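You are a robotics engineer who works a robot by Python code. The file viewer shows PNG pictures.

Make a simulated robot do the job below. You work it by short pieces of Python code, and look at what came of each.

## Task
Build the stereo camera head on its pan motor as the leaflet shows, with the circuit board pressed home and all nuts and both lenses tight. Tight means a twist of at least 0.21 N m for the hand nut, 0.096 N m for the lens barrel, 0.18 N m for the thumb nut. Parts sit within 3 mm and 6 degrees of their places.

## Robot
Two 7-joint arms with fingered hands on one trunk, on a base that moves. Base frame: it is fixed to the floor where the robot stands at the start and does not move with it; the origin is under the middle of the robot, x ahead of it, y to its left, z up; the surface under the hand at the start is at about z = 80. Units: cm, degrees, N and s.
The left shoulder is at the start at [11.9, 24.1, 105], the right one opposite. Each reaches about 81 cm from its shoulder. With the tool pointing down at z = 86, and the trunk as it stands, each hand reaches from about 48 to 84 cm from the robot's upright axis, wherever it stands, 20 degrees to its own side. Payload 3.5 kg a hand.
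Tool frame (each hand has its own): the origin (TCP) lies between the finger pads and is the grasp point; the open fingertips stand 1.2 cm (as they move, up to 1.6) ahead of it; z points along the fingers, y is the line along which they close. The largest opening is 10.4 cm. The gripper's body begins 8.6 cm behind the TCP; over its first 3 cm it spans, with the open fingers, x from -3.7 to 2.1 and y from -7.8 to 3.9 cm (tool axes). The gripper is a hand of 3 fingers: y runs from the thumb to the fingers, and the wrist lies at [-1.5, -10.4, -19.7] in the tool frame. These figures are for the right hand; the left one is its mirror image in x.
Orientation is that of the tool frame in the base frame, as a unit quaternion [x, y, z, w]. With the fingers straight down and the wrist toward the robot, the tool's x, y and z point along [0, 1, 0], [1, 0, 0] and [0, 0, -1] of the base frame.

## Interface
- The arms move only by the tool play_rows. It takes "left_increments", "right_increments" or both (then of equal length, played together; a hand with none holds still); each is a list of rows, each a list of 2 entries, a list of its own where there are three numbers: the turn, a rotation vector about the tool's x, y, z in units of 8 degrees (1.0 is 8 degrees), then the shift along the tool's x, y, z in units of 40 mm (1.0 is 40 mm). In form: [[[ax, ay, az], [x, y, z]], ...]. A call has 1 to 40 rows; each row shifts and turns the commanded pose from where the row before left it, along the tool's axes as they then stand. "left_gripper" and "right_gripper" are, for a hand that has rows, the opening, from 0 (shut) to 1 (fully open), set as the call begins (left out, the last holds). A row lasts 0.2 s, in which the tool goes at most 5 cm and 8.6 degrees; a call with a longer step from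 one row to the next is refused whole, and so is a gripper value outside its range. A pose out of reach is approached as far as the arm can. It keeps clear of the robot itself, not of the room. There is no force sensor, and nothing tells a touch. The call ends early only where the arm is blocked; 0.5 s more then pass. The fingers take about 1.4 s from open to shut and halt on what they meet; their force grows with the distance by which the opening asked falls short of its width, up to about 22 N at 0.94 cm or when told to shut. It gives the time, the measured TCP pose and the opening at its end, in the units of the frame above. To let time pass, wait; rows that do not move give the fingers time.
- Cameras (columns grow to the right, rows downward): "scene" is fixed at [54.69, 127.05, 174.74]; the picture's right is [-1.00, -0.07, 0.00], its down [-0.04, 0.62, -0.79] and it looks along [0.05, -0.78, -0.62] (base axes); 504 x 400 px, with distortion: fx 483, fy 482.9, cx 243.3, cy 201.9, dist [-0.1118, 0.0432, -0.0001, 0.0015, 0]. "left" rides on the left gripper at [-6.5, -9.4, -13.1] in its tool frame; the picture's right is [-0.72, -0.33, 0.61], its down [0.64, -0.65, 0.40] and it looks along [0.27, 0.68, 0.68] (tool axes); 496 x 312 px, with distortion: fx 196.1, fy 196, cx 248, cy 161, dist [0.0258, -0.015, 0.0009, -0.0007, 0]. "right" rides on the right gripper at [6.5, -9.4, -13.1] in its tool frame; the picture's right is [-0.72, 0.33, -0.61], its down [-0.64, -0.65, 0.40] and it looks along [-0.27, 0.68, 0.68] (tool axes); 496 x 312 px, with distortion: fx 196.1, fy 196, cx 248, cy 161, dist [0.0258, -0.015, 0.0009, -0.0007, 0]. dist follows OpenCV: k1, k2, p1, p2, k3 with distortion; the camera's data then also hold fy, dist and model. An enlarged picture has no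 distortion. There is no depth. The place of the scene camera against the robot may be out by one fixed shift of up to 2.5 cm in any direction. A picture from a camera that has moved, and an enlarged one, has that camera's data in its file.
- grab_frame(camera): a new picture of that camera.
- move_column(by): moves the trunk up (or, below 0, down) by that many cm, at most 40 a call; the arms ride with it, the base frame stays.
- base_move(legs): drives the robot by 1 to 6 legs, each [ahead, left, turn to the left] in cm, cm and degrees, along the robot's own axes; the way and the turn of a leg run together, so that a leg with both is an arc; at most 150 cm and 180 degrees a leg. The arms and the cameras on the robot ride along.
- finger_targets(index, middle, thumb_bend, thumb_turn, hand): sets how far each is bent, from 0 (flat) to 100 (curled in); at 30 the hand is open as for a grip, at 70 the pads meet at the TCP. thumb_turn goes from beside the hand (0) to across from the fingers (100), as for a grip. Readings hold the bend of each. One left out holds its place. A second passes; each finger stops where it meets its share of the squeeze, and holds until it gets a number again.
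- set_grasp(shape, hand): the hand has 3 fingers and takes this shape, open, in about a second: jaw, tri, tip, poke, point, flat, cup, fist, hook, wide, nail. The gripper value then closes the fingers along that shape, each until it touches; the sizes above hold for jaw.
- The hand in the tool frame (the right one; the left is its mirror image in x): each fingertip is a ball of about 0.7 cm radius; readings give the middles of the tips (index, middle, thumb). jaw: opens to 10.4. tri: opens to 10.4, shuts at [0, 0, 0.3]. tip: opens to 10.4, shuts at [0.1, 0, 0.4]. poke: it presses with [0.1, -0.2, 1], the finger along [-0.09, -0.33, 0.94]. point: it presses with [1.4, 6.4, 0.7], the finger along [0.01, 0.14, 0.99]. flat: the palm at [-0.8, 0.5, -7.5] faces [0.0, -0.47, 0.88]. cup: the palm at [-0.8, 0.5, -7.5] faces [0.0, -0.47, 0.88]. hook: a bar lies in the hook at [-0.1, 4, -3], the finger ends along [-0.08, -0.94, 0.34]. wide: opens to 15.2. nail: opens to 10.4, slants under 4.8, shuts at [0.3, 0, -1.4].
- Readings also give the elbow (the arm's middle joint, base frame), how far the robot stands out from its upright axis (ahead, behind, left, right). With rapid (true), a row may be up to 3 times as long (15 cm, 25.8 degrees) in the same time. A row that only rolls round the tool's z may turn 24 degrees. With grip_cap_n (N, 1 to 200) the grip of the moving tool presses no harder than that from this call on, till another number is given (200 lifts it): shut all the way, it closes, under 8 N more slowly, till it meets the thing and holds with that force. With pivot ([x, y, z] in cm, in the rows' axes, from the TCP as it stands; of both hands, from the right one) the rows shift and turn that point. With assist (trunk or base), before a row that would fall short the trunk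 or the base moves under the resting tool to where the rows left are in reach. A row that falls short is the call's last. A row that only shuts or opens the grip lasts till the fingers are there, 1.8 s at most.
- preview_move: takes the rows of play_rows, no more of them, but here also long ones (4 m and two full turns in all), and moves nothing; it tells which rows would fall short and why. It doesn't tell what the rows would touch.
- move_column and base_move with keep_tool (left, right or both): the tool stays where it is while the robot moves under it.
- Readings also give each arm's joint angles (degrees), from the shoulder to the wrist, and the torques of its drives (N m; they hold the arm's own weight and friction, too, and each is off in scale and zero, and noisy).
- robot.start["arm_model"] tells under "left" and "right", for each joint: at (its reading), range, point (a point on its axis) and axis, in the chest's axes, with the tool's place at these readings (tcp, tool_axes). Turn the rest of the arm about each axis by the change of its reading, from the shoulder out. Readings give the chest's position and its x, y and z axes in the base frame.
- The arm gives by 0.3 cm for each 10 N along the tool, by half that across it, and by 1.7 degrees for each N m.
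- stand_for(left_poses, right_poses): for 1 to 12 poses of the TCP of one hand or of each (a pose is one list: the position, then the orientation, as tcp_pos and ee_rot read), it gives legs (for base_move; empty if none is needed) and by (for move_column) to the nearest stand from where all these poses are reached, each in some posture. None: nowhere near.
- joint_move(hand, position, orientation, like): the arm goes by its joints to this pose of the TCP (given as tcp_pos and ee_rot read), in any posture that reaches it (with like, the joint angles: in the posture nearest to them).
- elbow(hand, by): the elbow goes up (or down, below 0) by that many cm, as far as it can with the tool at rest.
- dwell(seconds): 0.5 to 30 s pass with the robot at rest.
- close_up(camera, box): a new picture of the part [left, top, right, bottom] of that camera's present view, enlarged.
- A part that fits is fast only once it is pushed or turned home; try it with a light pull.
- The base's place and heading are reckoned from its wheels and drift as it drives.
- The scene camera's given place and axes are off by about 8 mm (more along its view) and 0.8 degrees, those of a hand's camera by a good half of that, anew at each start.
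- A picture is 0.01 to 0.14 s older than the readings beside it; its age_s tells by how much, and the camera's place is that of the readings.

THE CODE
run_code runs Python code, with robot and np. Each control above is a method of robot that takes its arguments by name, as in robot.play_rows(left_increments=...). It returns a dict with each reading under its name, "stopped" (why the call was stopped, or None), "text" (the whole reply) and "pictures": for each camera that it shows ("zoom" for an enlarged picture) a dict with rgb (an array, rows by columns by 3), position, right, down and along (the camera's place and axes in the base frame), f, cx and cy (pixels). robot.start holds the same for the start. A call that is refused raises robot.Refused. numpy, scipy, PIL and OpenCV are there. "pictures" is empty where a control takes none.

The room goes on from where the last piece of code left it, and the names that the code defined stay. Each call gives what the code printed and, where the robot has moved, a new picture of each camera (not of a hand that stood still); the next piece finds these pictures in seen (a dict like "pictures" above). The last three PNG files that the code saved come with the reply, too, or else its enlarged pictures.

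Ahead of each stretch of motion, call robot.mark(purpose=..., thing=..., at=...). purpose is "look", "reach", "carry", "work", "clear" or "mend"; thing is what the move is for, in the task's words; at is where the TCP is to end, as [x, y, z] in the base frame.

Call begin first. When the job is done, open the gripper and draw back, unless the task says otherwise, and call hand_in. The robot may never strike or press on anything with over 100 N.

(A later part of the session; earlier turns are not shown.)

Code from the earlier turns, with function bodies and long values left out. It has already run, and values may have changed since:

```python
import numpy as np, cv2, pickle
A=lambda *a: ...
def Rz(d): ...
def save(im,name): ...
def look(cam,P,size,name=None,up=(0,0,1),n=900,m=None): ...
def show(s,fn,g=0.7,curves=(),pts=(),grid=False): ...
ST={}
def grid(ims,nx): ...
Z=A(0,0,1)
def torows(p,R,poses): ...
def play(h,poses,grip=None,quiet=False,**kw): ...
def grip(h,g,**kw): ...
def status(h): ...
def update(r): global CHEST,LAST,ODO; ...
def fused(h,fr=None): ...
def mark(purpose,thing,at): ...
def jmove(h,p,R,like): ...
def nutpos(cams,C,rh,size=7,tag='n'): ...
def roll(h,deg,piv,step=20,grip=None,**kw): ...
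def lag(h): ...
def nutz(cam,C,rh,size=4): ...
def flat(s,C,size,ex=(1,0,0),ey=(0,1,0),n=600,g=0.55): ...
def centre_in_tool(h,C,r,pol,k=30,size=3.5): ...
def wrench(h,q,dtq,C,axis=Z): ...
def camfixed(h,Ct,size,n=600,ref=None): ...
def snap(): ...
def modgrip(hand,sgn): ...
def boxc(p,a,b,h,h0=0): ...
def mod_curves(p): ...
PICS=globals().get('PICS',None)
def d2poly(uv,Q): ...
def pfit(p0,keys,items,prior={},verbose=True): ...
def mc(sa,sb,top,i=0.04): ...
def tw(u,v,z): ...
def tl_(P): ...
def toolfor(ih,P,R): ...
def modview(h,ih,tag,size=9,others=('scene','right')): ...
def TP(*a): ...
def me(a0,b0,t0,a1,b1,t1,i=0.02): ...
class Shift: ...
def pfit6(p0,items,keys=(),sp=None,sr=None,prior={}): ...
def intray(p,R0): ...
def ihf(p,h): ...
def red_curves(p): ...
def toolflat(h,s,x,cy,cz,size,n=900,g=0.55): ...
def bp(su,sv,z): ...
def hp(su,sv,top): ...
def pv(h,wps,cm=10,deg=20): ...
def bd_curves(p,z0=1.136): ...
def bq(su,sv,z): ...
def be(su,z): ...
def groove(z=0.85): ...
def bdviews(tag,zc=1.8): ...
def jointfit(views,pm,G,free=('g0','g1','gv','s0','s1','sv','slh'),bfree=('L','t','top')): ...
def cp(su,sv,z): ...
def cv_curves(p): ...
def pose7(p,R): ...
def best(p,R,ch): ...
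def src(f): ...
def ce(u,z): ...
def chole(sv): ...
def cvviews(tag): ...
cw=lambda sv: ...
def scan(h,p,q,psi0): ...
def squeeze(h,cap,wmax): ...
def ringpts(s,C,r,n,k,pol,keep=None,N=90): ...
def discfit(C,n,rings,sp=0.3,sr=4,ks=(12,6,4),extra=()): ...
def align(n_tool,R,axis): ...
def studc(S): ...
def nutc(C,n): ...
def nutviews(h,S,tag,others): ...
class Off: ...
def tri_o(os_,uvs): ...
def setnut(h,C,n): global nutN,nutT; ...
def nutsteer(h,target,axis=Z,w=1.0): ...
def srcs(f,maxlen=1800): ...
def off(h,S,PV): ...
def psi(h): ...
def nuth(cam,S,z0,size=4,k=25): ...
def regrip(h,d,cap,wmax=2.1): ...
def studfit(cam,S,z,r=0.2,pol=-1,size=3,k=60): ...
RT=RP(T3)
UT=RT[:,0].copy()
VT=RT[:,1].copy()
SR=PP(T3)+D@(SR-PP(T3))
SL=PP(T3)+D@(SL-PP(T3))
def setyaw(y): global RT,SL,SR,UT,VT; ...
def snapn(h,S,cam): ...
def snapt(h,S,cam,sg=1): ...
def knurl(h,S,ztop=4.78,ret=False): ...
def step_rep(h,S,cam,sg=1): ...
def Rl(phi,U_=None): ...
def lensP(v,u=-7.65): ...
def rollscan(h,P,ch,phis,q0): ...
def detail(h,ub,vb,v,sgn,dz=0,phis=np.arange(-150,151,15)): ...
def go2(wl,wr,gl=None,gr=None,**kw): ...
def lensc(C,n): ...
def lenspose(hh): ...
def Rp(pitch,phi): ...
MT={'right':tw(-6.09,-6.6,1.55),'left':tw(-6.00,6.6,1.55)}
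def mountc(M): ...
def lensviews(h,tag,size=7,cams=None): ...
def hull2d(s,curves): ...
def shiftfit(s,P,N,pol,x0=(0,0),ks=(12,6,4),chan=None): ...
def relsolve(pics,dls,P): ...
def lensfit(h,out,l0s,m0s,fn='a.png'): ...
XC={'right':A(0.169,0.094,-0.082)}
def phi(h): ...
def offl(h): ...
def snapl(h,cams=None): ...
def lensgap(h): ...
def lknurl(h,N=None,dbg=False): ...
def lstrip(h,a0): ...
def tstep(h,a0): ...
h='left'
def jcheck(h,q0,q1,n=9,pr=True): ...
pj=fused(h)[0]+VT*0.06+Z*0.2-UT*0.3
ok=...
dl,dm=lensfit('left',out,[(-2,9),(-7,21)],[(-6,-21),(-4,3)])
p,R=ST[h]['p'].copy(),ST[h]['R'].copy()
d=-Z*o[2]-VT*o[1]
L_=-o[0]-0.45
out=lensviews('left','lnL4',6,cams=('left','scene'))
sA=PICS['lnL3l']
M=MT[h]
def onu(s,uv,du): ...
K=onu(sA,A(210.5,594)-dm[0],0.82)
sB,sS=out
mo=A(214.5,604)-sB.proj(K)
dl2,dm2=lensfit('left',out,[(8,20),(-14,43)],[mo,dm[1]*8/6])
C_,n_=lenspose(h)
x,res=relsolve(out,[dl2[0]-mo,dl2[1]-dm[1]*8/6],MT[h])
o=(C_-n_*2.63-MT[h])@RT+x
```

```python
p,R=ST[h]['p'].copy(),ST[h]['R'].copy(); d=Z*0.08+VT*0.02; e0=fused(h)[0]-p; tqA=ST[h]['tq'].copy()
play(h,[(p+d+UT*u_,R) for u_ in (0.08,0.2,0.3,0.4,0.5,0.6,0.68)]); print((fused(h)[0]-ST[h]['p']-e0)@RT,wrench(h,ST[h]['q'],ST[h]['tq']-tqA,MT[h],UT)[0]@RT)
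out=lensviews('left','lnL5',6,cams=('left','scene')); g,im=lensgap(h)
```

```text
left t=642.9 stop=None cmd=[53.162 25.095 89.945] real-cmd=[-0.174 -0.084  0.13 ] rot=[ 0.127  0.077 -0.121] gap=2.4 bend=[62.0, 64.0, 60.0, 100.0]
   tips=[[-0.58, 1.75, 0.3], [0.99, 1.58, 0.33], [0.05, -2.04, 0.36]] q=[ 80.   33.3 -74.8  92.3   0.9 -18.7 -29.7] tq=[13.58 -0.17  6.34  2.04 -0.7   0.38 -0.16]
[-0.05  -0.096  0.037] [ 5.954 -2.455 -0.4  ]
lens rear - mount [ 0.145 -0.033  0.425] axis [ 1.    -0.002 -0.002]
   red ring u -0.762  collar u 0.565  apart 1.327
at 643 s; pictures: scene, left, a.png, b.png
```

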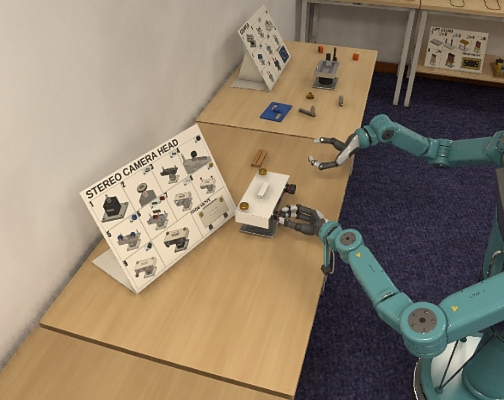

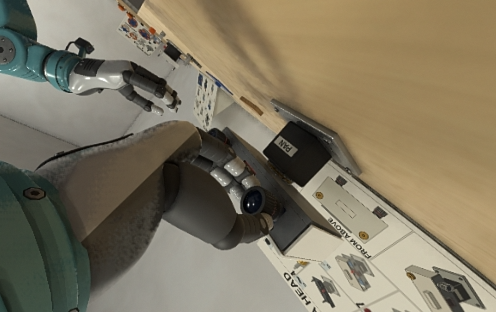

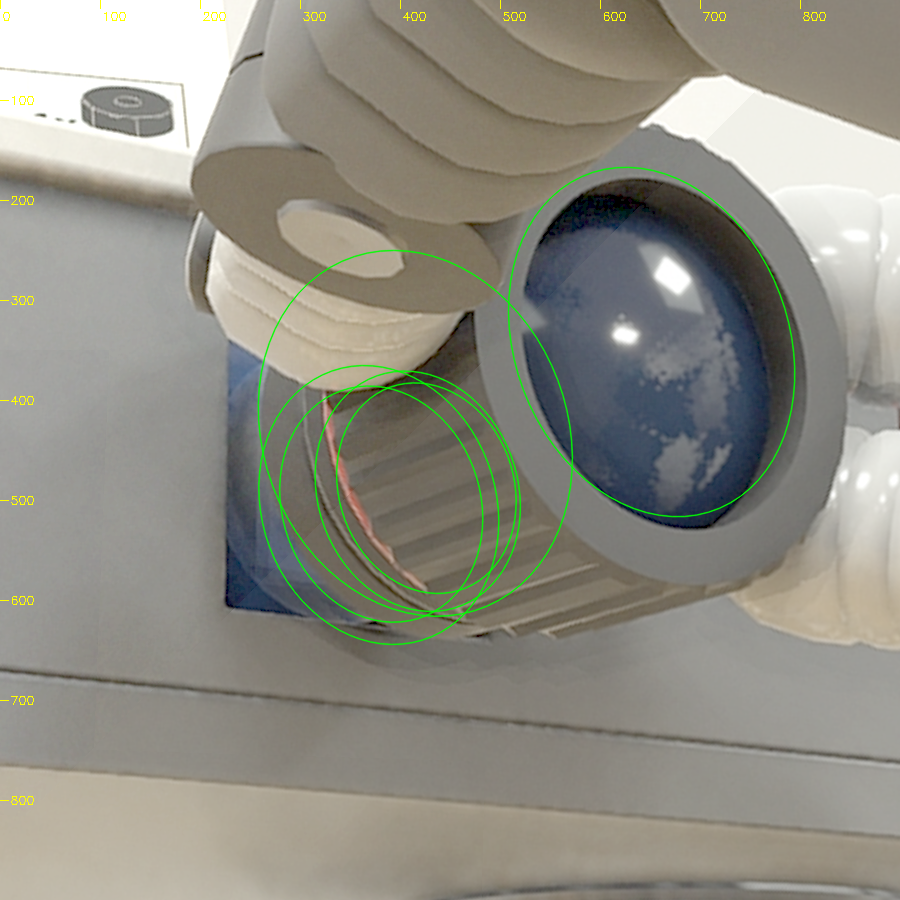

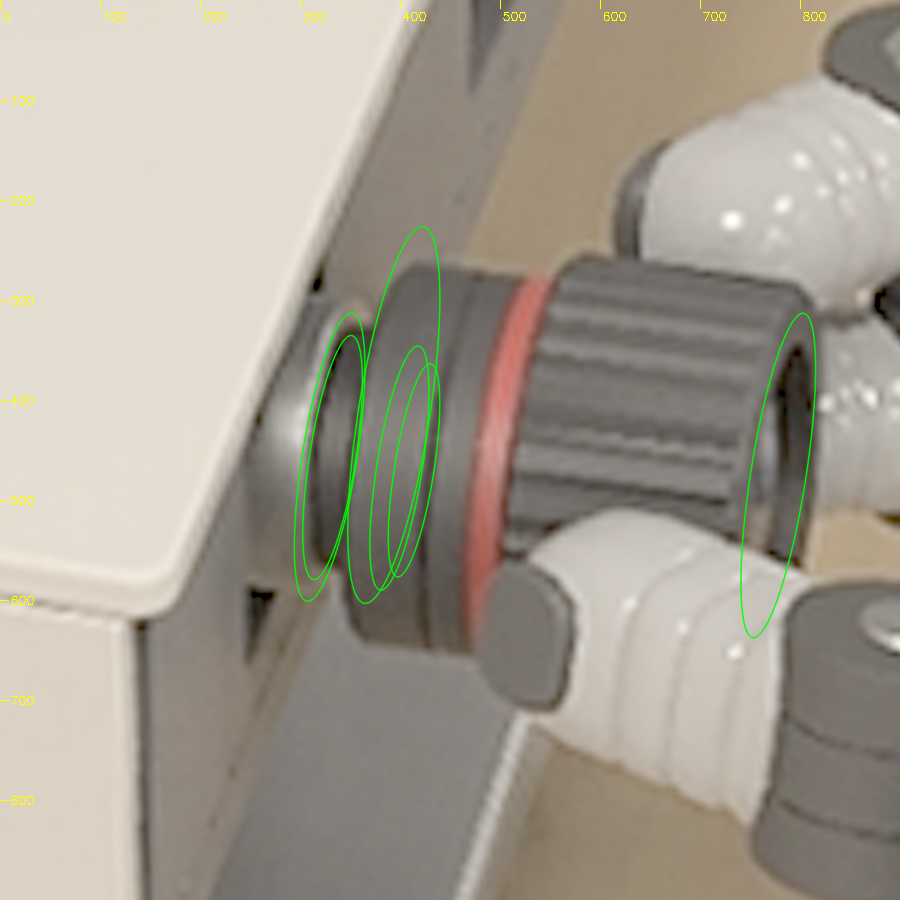

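```python
_,t,_=lstrip(h,0); print(t)
PVl=A(0.0,-0.03,0); ims=[]; oL=offl(h); print(oL)
p,R=ST[h]['p'].copy(),ST[h]['R'].copy()
mark('work','lens barrel',p+UT*0.1)
play(h,[(p+UT*0.08,R)],quiet=True)
roll(h,90,PVl,step=12); snapl(h,('scene',)); _,t,_=lstrip(h,0); print(t,offl(h)-oL); lensgap(h)
if np.linalg.norm((offl(h)-oL)[1:])<0.3:
    roll(h,85,PVl,step=12); snapl(h,('scene',)); _,t,_=lstrip(h,0); print(t,offl(h)-oL); lensgap(h)
save(grid(ims,2),'a.png')
```

```text
[-0.08  -0.082 -0.35 ]
[-2.275 -0.069  0.386]
646.1 phi 10 lag [-0.28   0.247 -0.099] off [-2.193  0.021  0.147] gap 2.45 tq [14.96  1.1   4.42 -2.58 -1.23 -0.26 -0.23] [[-0.58, 1.75, 0.3], [1.03, 1.59, 0.36], [-0.04, -1.96, 0.23]] q [ 120.8    8.9 -120.    84.8   48.4  -62.4  -90.3]
[-0.066 -0.023 -0.35 ] [ 0.082  0.089 -0.239]
   red ring u -0.658  collar u 0.625  apart 1.283
648.4 phi 95 lag [-0.189  0.155  0.101] off [-2.156  0.097  0.157] gap 2.42 tq [16.08 -0.76  3.32 -1.93 -1.72 -0.54 -0.16] [[-0.58, 1.75, 0.3], [1.03, 1.59, 0.36], [-0.04, -1.96, 0.23]] q [  98.7   -5.7 -117.4   61.3    9.4 -102.4 -157.3]
[-0.009 -0.014 -0.35 ] [ 0.119  0.166 -0.229]
   red ring u -0.558  collar u 0.695  apart 1.253
at 648 s; pictures: scene, left, a.png
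```

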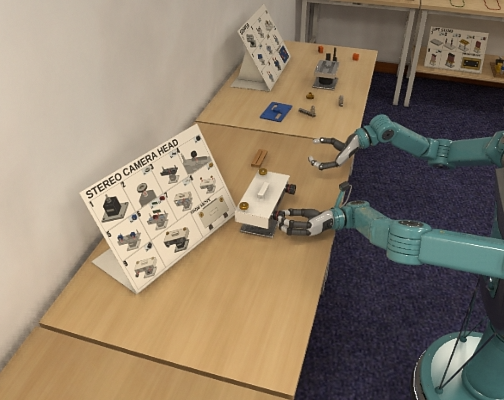

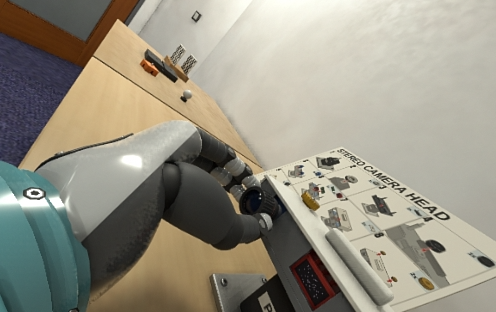

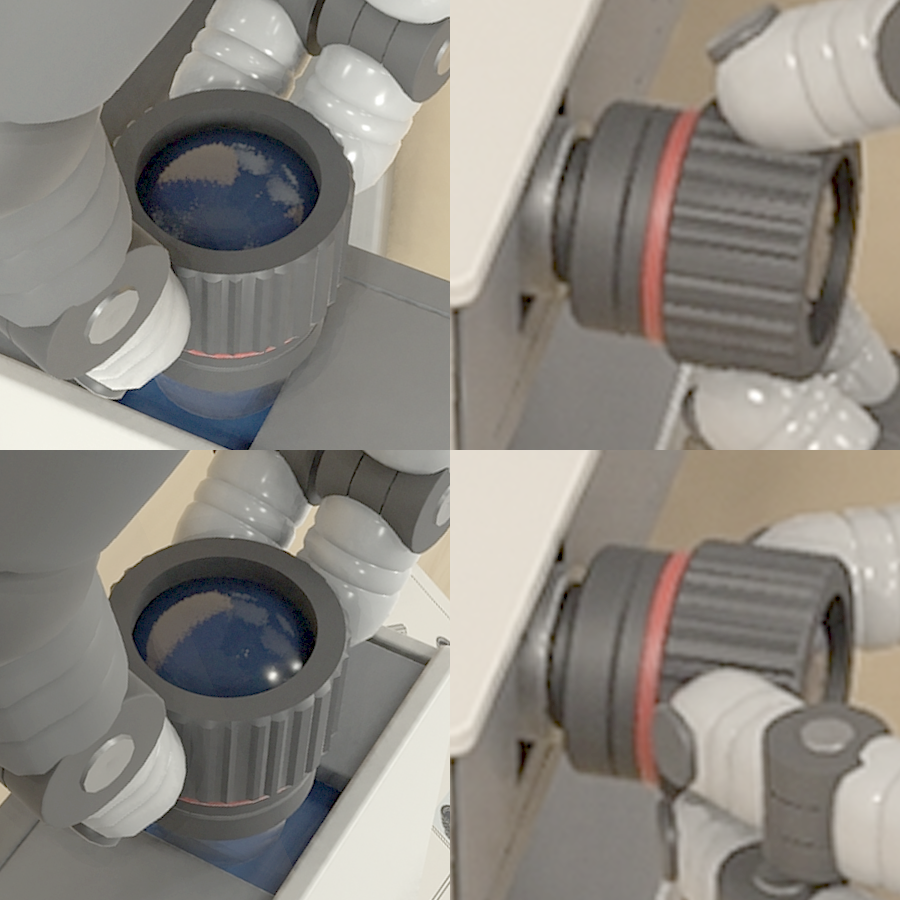

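```python
ims=[]; tq1=ST[h]['tq'].copy(); o1=offl(h)
p,R=ST[h]['p'].copy(),ST[h]['R'].copy()
play(h,[(p-UT*u_,R) for u_ in (0.15,0.35,0.5)],quiet=True); snapl(h,('scene',)); g2,_=lensgap(h); print(offl(h)-o1,wrench(h,ST[h]['q'],ST[h]['tq']-tq1,MT[h],UT)[0]@RT)
for S in(SL,SR):
    s=look('scene',S+Z*4.3,4,n=450); ims.append(show(s,None,g=.55,curves=studc(S)))
save(grid(ims,2),'a.png')
```

```text
649.4 phi 95 lag [-0.053  0.128  0.013] off [-2.39   0.059  0.141] gap 2.16 tq [15.3  -1.38  3.42 -0.05 -1.38 -1.08 -0.05] [[-0.57, 1.8, 0.36], [1.12, 1.71, 0.47], [0.01, -2.03, 0.25]] q [  97.1   -4.3 -113.6   62.8    5.1 -103.6 -159.5]
   red ring u -0.653  collar u 0.610  apart 1.263
[-0.233 -0.038 -0.016] [-6.817 -0.33  -0.5  ]
at 649 s; pictures: scene, a.png
```

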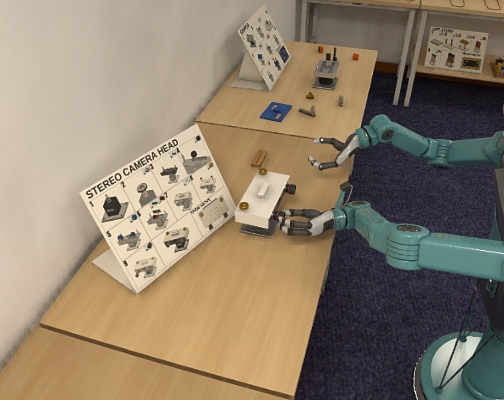

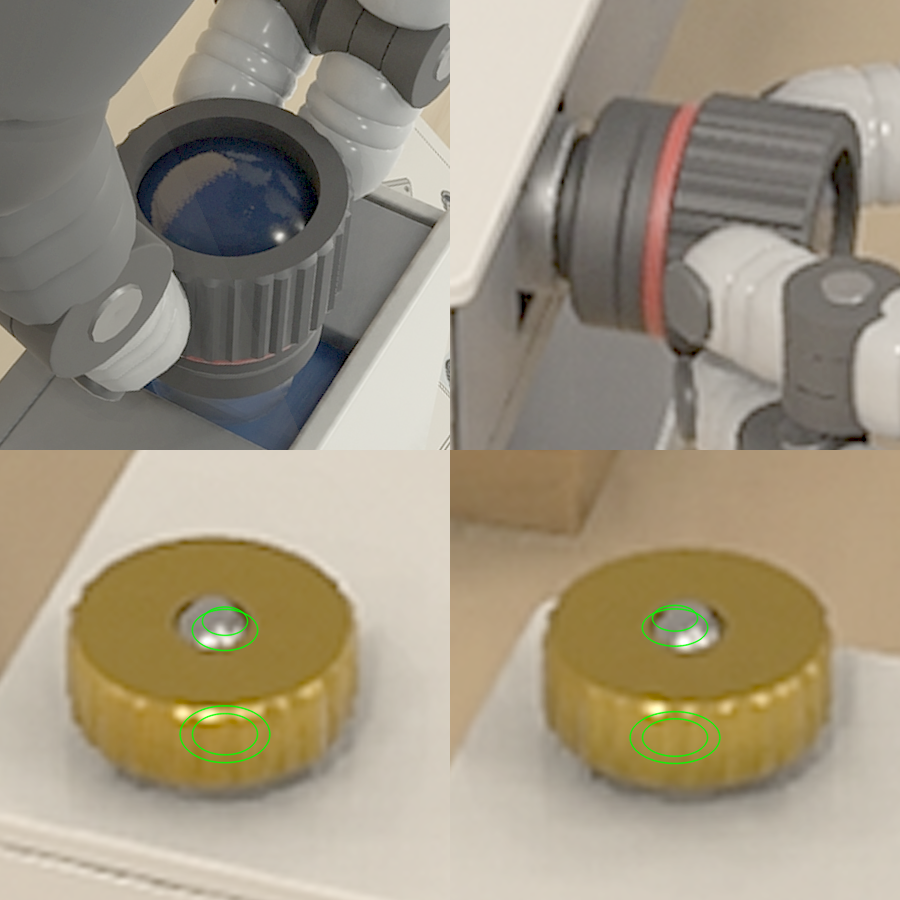

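```python
p,R=ST[h]['p'].copy(),ST[h]['R'].copy()
play(h,[(p+UT*0.12,R),(p+UT*0.24,R),(p+UT*0.24,R),(p+UT*0.24,R)],grip=0.38,quiet=True)
GS=[]; ims=[]
def lt(h):
    return lstrip(h,0)[1]
for k in range(4):
    te=lt(h); Re=ST[h]['R'].copy(); oe=offl(h)
    roll(h,-80-phi(h),PVl,step=21); ts=lt(h); Rs=ST[h]['R']; g,im=lensgap(h); GS.append(g); ims.append(im)
    print('   open: lens in tool end',te,'start',ts,'off',oe,offl(h),ST[h]['q'])
    if len(GS)>1 and GS[-2]-GS[-1]<0.015: break
    m=0.5*(Re@A(te[0]-PVl[0],te[1]-PVl[1],0)+Rs@A(ts[0]-PVl[0],ts[1]-PVl[1],0)); print('   shift',m@RT)
    gp=regrip(h,m*(1 if k==0 else 0.5)+UT*(0.03 if k else 0.0),10,wmax=2.55); t0=LAST['time']
    roll(h,175,PVl,step=16); print(k,t0,LAST['time'],'gap',gp,ST[h]['gap'],'lag',lag(h),'off',offl(h),'tq',ST[h]['tq'],ST[h]['tips'].tolist())
    if ST[h]['gap']<1.8 or abs(ST[h]['tips'][2][0])>0.3 or np.linalg.norm((offl(h)-oe)[1:])>0.35: print('resists'); break
    grip(h,0.38,quiet=True)
g,im=lensgap(h); print(GS,g); save(grid(ims+[im],3),'a.png'); status(h)
```

```text
red ring u -0.724  collar u 0.545  apart 1.269
   open: lens in tool end [ 0.174 -0.066 -0.35 ] start [-0.141 -0.113 -0.35 ] off [-2.335  0.048  0.245] [-2.278  0.093  0.286] [ 55.4  17.8 -35.2  92.6  38.4 -30.5 -98.4]
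   shift [ 0.     0.043 -0.15 ]
0 654.8 657.8 gap 2.0 1.91 lag [ 0.044  0.026 -0.006] off [-2.318  0.115  0.186] tq [15.36 -2.07  3.35  0.26 -1.29  0.02 -0.21] [[-0.74, 1.7, 0.42], [1.08, 1.59, 0.41], [0.05, -2.04, 0.28]]
   red ring u -0.625  collar u 0.600  apart 1.225
   open: lens in tool end [-0.017  0.052 -0.35 ] start [-0.086 -0.107 -0.35 ] off [-2.313  0.077  0.229] [-2.285  0.103  0.164] [  51.9   12.5  -28.    92.4   40.3  -34.3 -107.7]
   shift [-0.     0.085 -0.023]
1 663.5 666.3 gap 2.32 2.27 lag [ 0.036 -0.205  0.076] off [-2.277  0.095  0.162] tq [14.   -1.72  3.51  0.19 -1.19 -0.21 -0.17] [[-0.57, 1.81, 0.4], [1.15, 1.62, 0.41], [-0.01, -2.0, 0.29]]
   red ring u -0.531  collar u 0.645  apart 1.176
   open: lens in tool end [ 0.028  0.071 -0.35 ] start [-0.04  -0.162 -0.35 ] off [-2.281  0.141  0.086] [-2.281  0.174  0.117] [  51.6   12.   -27.3   92.4   40.7  -34.5 -109.1]
   shift [-0.     0.12  -0.018]
2 671.8 674.7 gap 2.23 2.23 lag [-0.105 -0.09   0.483] off [-2.17   0.179  0.057] tq [13.77  0.03  3.67  0.16 -0.53 -0.8  -0.2 ] [[-0.59, 1.79, 0.4], [1.04, 1.76, 0.32], [0.0, -2.03, 0.29]]
   red ring u -0.470  collar u 0.645  apart 1.115
   open: lens in tool end [-0.061 -0.066 -0.35 ] start [-0.093 -0.188 -0.35 ] off [-2.268  0.325 -0.038] [-2.291  0.215 -0.01 ] [  51.8   12.4  -27.6   92.4   41.   -34.7 -109. ]
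   shift [-0.     0.065 -0.003]
3 680.5 683.3 gap 2.09 2.3 lag [ 0.277 -0.268  0.249] off [-2.212  0.172  0.243] tq [14.94 -1.72  3.63  0.06 -1.31 -0.59 -0.2 ] [[-0.67, 1.72, 0.38], [1.09, 1.75, 0.29], [-0.01, -2.12, 0.3]]
   red ring u -0.455  collar u 0.625  apart 1.080
[1.268803251845593, 1.2250268535046012, 1.1758579205973316, 1.1153615931197987] 1.0795784059518672
left t=684.6 stop=None cmd=[53.131 25.347 89.781] real-cmd=[-0.007 -0.023  0.131] rot=[-0.028 -0.193 -0.178] gap=3.9 bend=[55.0, 55.0, 55.0, 100.0]
   tips=[[-0.54, 2.6, 0.41], [1.12, 2.69, 0.37], [0.0, -2.84, 0.29]] q=[  89.2   -2.  -100.6   62.   -10.5 -102.4 -167.7] tq=[14.49 -1.31  3.71  0.76 -1.17 -0.25 -0.19]
at 685 s; pictures: scene, left, a.png
```

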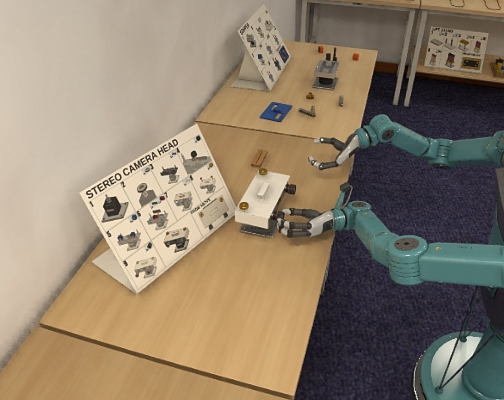

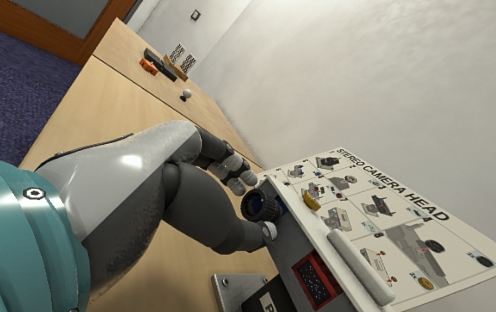

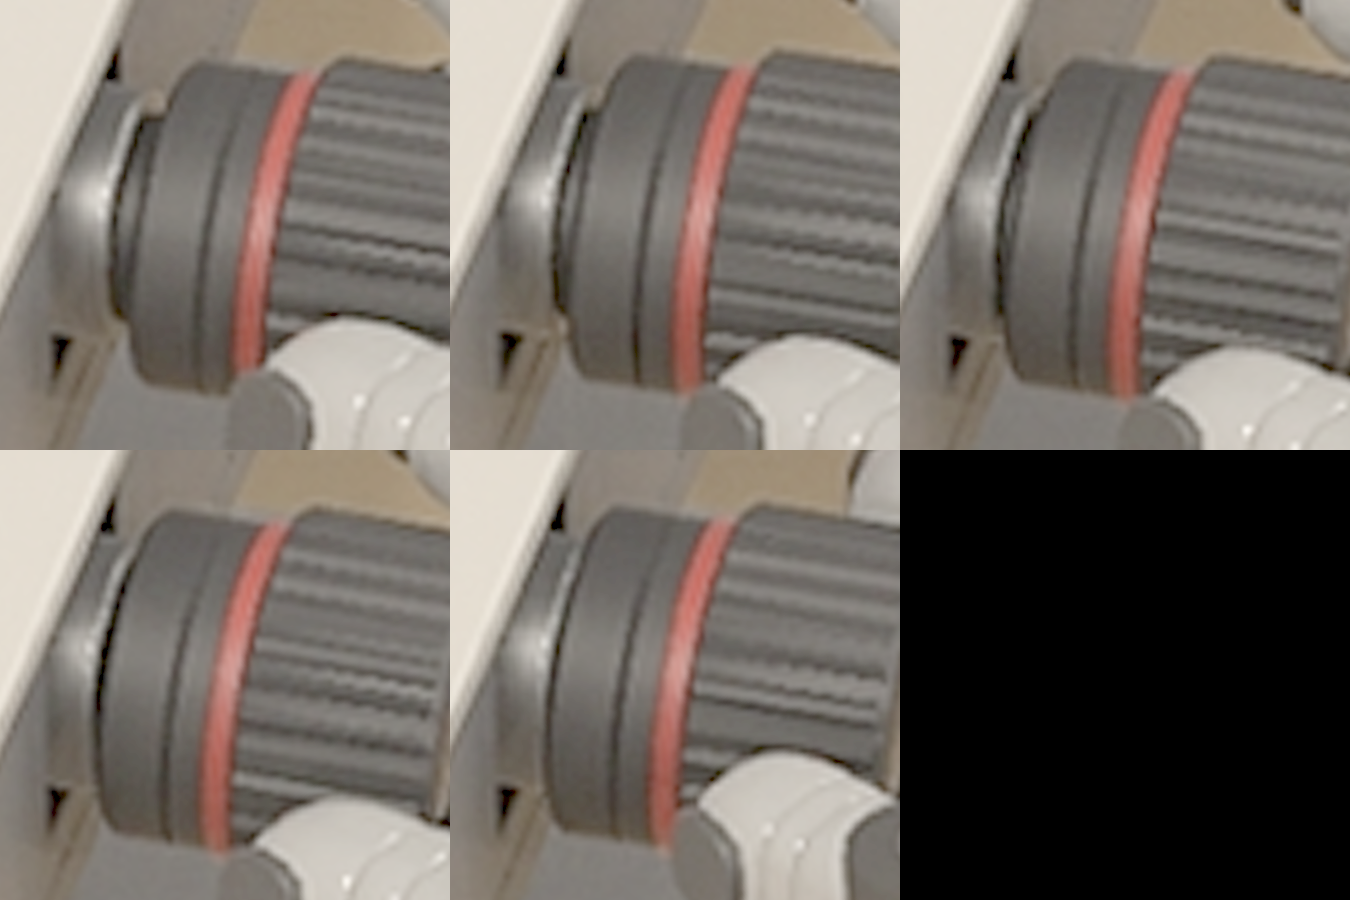

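```python
te=lt(h); Re=ST[h]['R'].copy(); oe=offl(h)
roll(h,-80-phi(h),PVl,step=21); ts=lt(h); Rs=ST[h]['R']; os_=offl(h); print(te,ts,oe,os_)
m=0.5*(Re@A(te[0]-PVl[0],te[1]-PVl[1],0)+Rs@A(ts[0]-PVl[0],ts[1]-PVl[1],0)); print('   shift',m@RT)
gp=regrip(h,m*0.3+UT*0.03,10,wmax=2.55); ims=[]
def tpic(h): return show(camfixed(h,(0,0,0.5),4.2,n=450),None,g=.42)
ims.append(tpic(h)); print(ST[h]['tips'].tolist(),lt(h))
for a_ in (75,50,50):
    roll(h,a_,PVl,step=13); t=lt(h); ims.append(tpic(h)); print('phi %.0f'%phi(h),'gap',ST[h]['gap'],'lag',lag(h),'off',offl(h),'tq',ST[h]['tq'],ST[h]['tips'].tolist(),t)
    if ST[h]['gap']<1.8 or abs(ST[h]['tips'][2][0])>0.22 or abs(t[0])>0.28: print('resists'); break
g,im=lensgap(h); save(grid(ims,2),'a.png'); save(im,'b.png')
```

```text
[-0.004 -0.023 -0.35 ] [ 0.03   0.089 -0.35 ] [-2.217  0.209  0.215] [-2.267  0.265  0.1  ]
   shift [-0.    -0.058  0.007]
[[-0.54, 2.05, 0.32], [1.06, 1.94, 0.42], [0.02, -1.83, 0.36]] [-0.13  -0.101 -0.35 ]
phi -5 gap 2.37 lag [0.02  0.005 0.362] off [-2.218  0.298  0.129] tq [13.28 -0.15  3.75  1.9  -0.78 -0.04 -0.16] [[-0.54, 1.91, 0.41], [1.2, 1.8, 0.44], [0.09, -1.9, 0.31]] [-0.046 -0.103 -0.35 ]
phi 45 gap 2.36 lag [ 0.157 -0.124  0.416] off [-2.269  0.179  0.086] tq [13.09 -0.35  4.02  0.69 -0.84 -0.78 -0.13] [[-0.54, 1.91, 0.41], [1.1, 1.81, 0.45], [-0.05, -1.89, 0.23]] [ 0.116  0.049 -0.35 ]
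phi 95 gap 2.34 lag [ 0.072 -0.134  0.557] off [-2.123  0.121  0.087] tq [15.11  0.3   3.8  -0.78 -1.25 -0.94 -0.2 ] [[-0.54, 1.91, 0.41], [1.1, 1.76, 0.46], [-0.05, -1.89, 0.23]] [ 0.082  0.038 -0.35 ]
   red ring u -0.362  collar u 0.680  apart 1.042
at 693 s; pictures: scene, left, a.png, b.png
```

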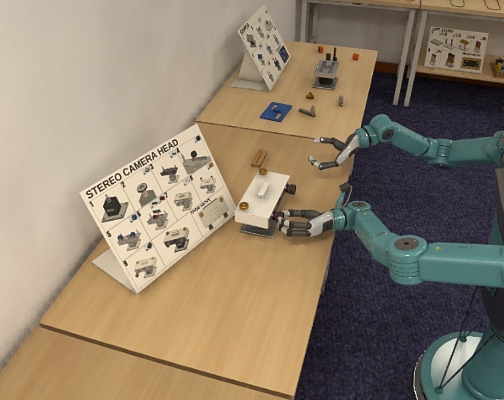

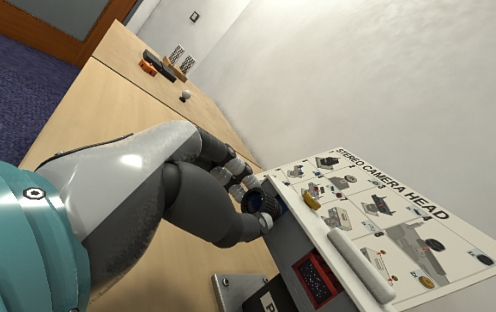

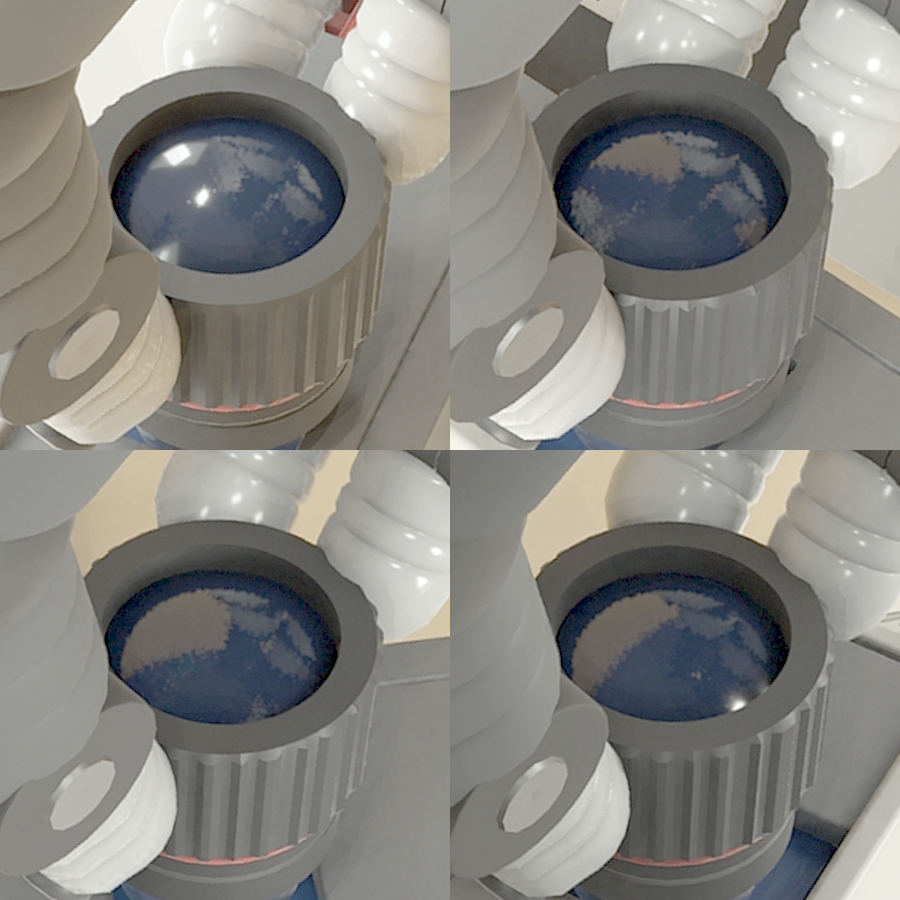

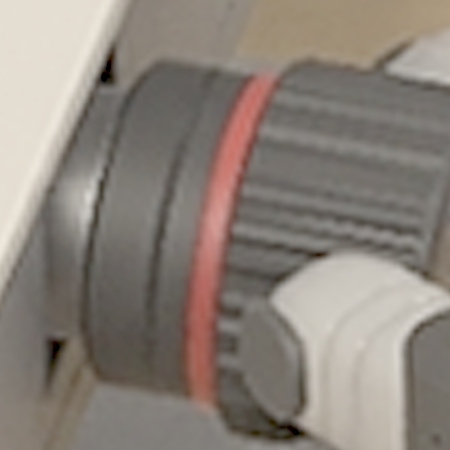

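```python
grip(h,0.38,quiet=True); te=lt(h); Re=ST[h]['R'].copy()
roll(h,-175,PVl,step=21); ts=lt(h); Rs=ST[h]['R']; print(te,ts)
p,R=ST[h]['p'].copy(),ST[h]['R'].copy(); p2=p+0.7*R@A(ts[0]-0.02,ts[1]+0.03,0)
play(h,[(p2,R)],grip=0.32,quiet=True); tq0=ST[h]['tq'].copy(); l0=lag(h); strips=[]; pics=[]; a0=phi(h)-34.7+5
squeeze(h,16,2.5); tstep(h,a0)
for k in range(5):
    roll(h,12,PVl,step=6); w=tstep(h,a0)
    if w[1]>0.26 or np.linalg.norm(w[0])>9 or abs(ST[h]['tips'][2][0])>0.33: break
save(np.vstack(strips),'a.png'); save(grid(pics,3),'b.png')
```

```text
[-0.005 -0.003 -0.35 ] [-0.    -0.148 -0.35 ]
left t=699.1 stop=None cmd=[53.162 25.347 89.775] real-cmd=[ 0.048 -0.074 -0.022] rot=[0.387 0.09  0.05 ] gap=2.57 bend=[61.0, 63.0, 60.0, 100.0]
   tips=[[-0.59, 2.01, 0.3], [1.07, 1.68, 0.27], [0.01, -2.05, 0.33]] q=[  52.1   12.3  -27.5   92.1   41.1  -35.1 -109.2] tq=[12.83 -0.73  2.27  4.71 -0.04  0.98 -0.14]
left t=699.6 stop=None cmd=[53.162 25.347 89.775] real-cmd=[ 0.013 -0.097  0.015] rot=[0.408 0.112 0.003] gap=2.31 bend=[61.0, 63.0, 61.0, 100.0]
   tips=[[-0.62, 1.8, 0.39], [1.1, 1.69, 0.39], [0.04, -1.86, 0.32]] q=[  52.1   12.3  -27.5   92.2   41.1  -35.1 -109.2] tq=[12.41 -0.5   2.69  5.38 -0.26  1.05 -0.13]
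phi -80 F [-2.   1.3  0.5] twist -0.01 lag [-0.042 -0.057  0.025] gap 2.31 lens [-0.096 -0.118 -0.35 ] tips [[-0.62, 1.8, 0.39], [1.1, 1.69, 0.39], [0.04, -1.86, 0.32]] tq7 -0.13
phi -68 F [-3.   1.6 -0.5] twist 0.09 lag [ 0.018  0.18  -0.024] gap 2.31 lens [-0.128 -0.142 -0.35 ] tips [[-0.67, 1.98, 0.37], [1.1, 1.69, 0.39], [-0.13, -1.83, 0.31]] tq7 -0.14
phi -56 F [ 2.1  1.2 -2.3] twist 0.19 lag [ 0.156  0.482 -0.461] gap 2.22 lens [-0.133 -0.128 -0.35 ] tips [[-0.58, 1.89, 0.44], [1.03, 1.6, 0.29], [-0.25, -1.85, 0.25]] tq7 -0.19
phi -44 F [ 2.4  3.4 -2.4] twist 0.26 lag [ 0.042  0.484 -0.436] gap 2.23 lens [-0.15  -0.123 -0.35 ] tips [[-0.69, 1.83, 0.43], [1.03, 1.6, 0.29], [-0.25, -1.85, 0.25]] tq7 -0.21
phi -32 F [ 1.  4. -2.] twist 0.26 lag [ 0.134  0.33  -0.269] gap 2.18 lens [-0.118 -0.132 -0.35 ] tips [[-0.63, 1.86, 0.47], [1.2, 1.6, 0.27], [-0.25, -1.85, 0.25]] tq7 -0.17
phi -20 F [-0.7  5.6 -1.5] twist 0.48 lag [ 0.142  0.183 -0.619] gap 2.17 lens [-0.125  0.19  -0.35 ] tips [[-0.63, 1.86, 0.47], [1.19, 1.51, 0.26], [-0.48, -1.74, 0.23]] tq7 -0.28
at 705 s; pictures: scene, left, a.png, b.png
```

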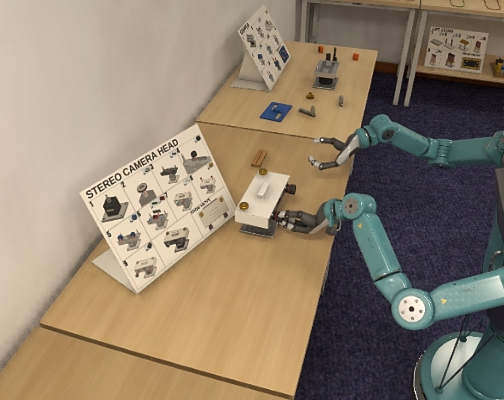

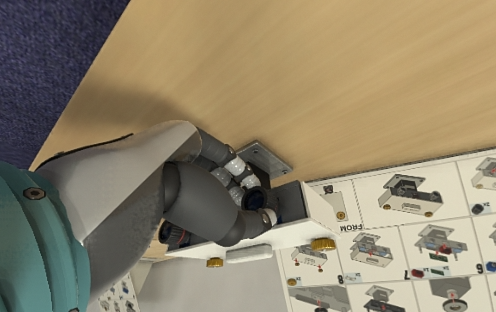

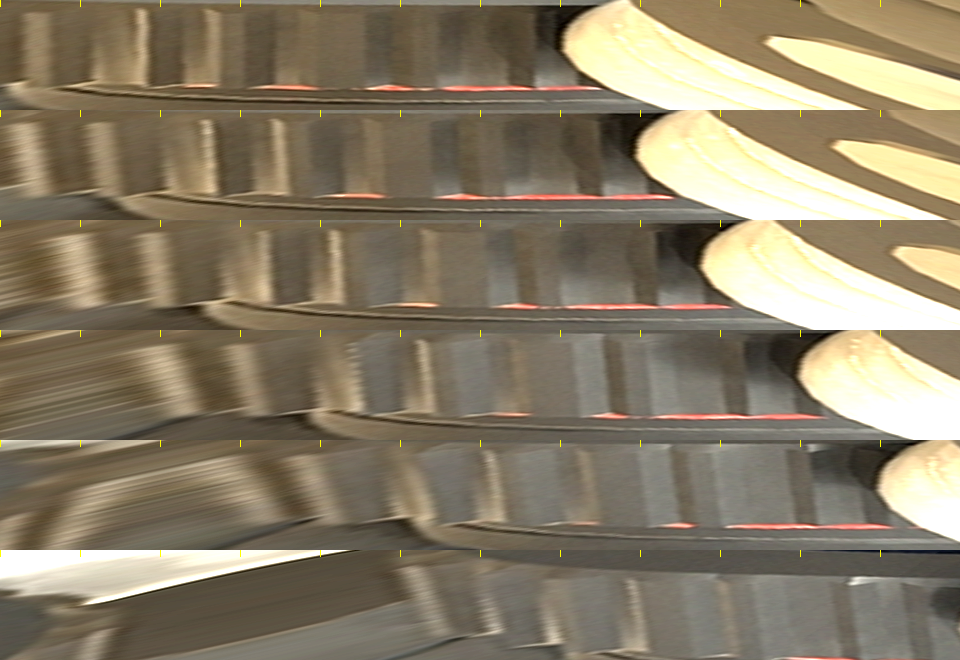

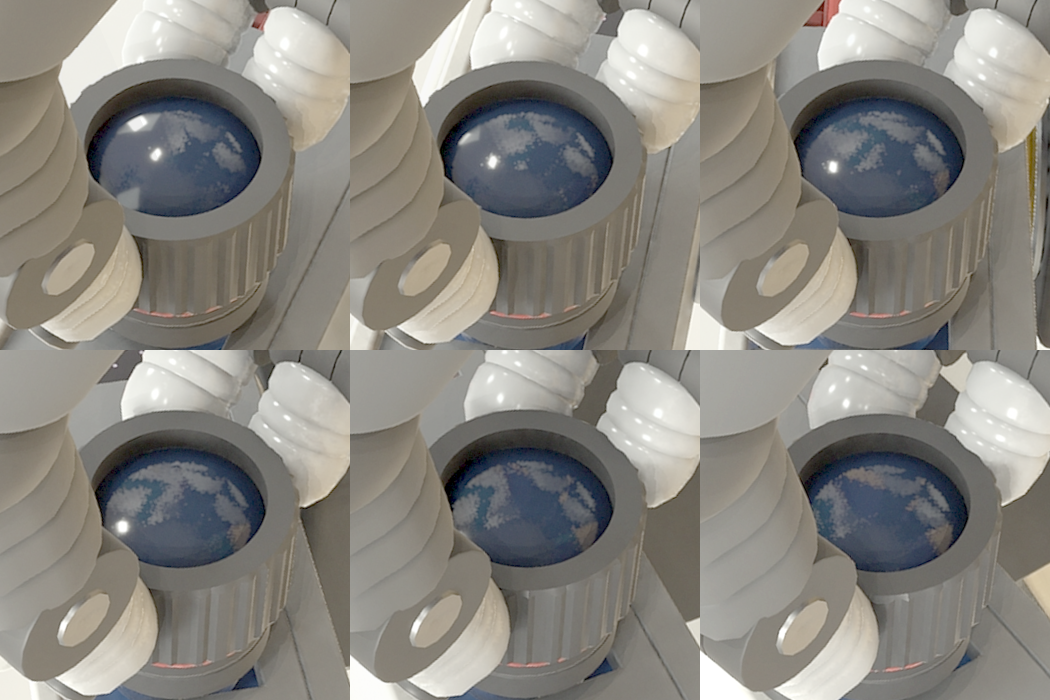

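```python
qq=ST[h]['q'].copy(); tq1=ST[h]['tq'].copy(); l1=lag(h); a0=phi(h)-34.7-20; st1=lstrip(h,a0)[0]
mark('clear','lens barrel',ST[h]['p']-UT*8)
grip(h,0.44); w=wrench(h,qq,tq1-ST[h]['tq'],MT[h]-UT*1.2,UT); print(w[0]@RT,w[1:],l1-lag(h)); g,im=lensgap(h); g2,im2=lensgap('right')
save(np.vstack([st1,lstrip(h,a0)[0]]),'a.png'); save(grid([im,im2],2),'b.png')
```

```text
left t=706.1 stop=None cmd=[53.167 25.365 89.752] real-cmd=[-0.1   -0.059 -0.018] rot=[ 0.28  -0.112  0.164] gap=4.55 bend=[52.0, 52.0, 53.0, 100.0]
   tips=[[-0.63, 3.08, 0.35], [1.09, 3.0, 0.4], [0.05, -3.09, 0.28]] q=[  70.5   13.1  -48.4   91.1   17.9  -71.7 -119.4] tq=[13.92 -1.67  3.88  3.72 -0.71  0.65 -0.18]
[-3.06  4.09 -2.2 ] (0.4, 0.08) [ 0.055  0.177 -0.573]
   red ring u -0.367  collar u 0.680  apart 1.047
   red ring u -0.524  collar u 0.535  apart 1.059
at 706 s; pictures: scene, left, a.png, b.png
```

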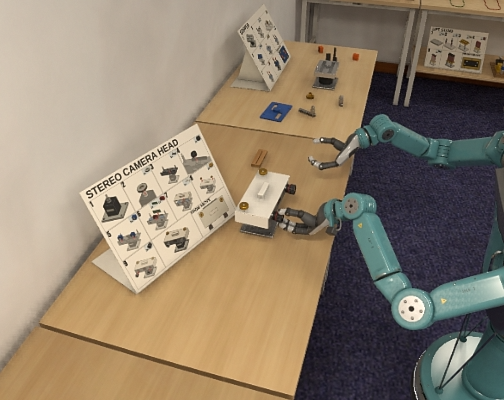

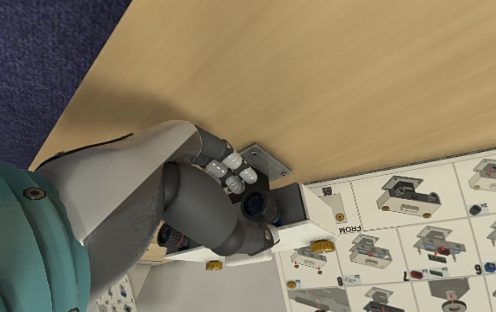

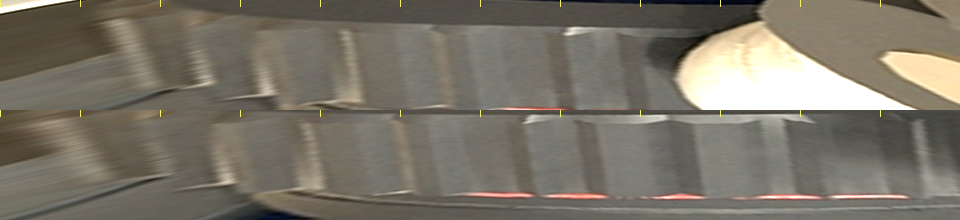

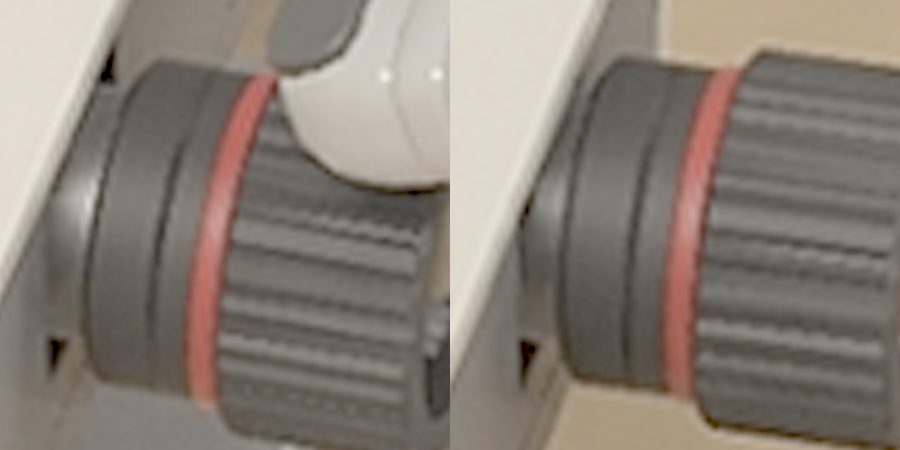

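```python
p,R=ST['left']['p'].copy(),ST['left']['R'].copy()
wl=[(p-UT*4.5,R,1.5,8),(tw(-20,15,10),Rl(-35),3,5)]
wr=[(tw(-20,-22,10),Rl(35),2,3)]
pv('left',wl); pv('right',wr)
mark('clear','lens barrel',wl[-1][0])
go2(wl,wr,gl=1.0,gr=1.0)
show(look('scene',tw(-1,0,0),28),'a.png',g=0.6); show(look('left',tw(-5,0,1),28),'b.png',g=0.5); show(look('right',tw(-5,0,1),28),'c.png',g=0.5)
```

```text
3 every row is in reach
left fingertips at the last pose, as now bent (base frame): [[43.7, 35.2, 95.4], [43.4, 33.9, 96.3], [44.3, 38.2, 100.7]]
2 every row is in reach
right fingertips at the last pose, as now bent (base frame): [[35.4, 1.6, 95.4], [35.8, 3.0, 96.3], [34.6, -1.3, 100.7]]
left t=708.4 stop=None cmd=[43.619 36.052 98.145] real-cmd=[-0.211  0.029 -0.012] rot=[ 0.054  0.069 -0.207] gap=9.65 bend=[31.0, 30.0, 35.0, 97.0]
   tips=[[-0.56, 5.69, 0.31], [1.12, 5.86, 0.43], [-0.03, -5.91, 0.22]] q=[  62.1   30.3  -29.9  128.1   35.6  -86.  -109.6] tq=[11.22  1.54  3.64  2.43 -0.65  0.64 -0.16]
right t=708.4 stop=None cmd=[34.825  0.112 98.145] real-cmd=[-0.345 -0.057 -0.094] rot=[ 0.432 -0.163 -0.161] gap=10.38 bend=[30.0, 30.0, 33.0, 97.0]
   tips=[[0.6, 5.92, 0.34], [-1.09, 5.93, 0.36], [0.0, -5.91, 0.26]] q=[  58.2   46.3  -25.4  132.3   43.4  -78.7 -105.5] tq=[10.53  3.61  5.8   0.88 -0.26  0.51 -0.01]
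at 724 s; pictures: scene, right, left, a.png, b.png, c.png
```

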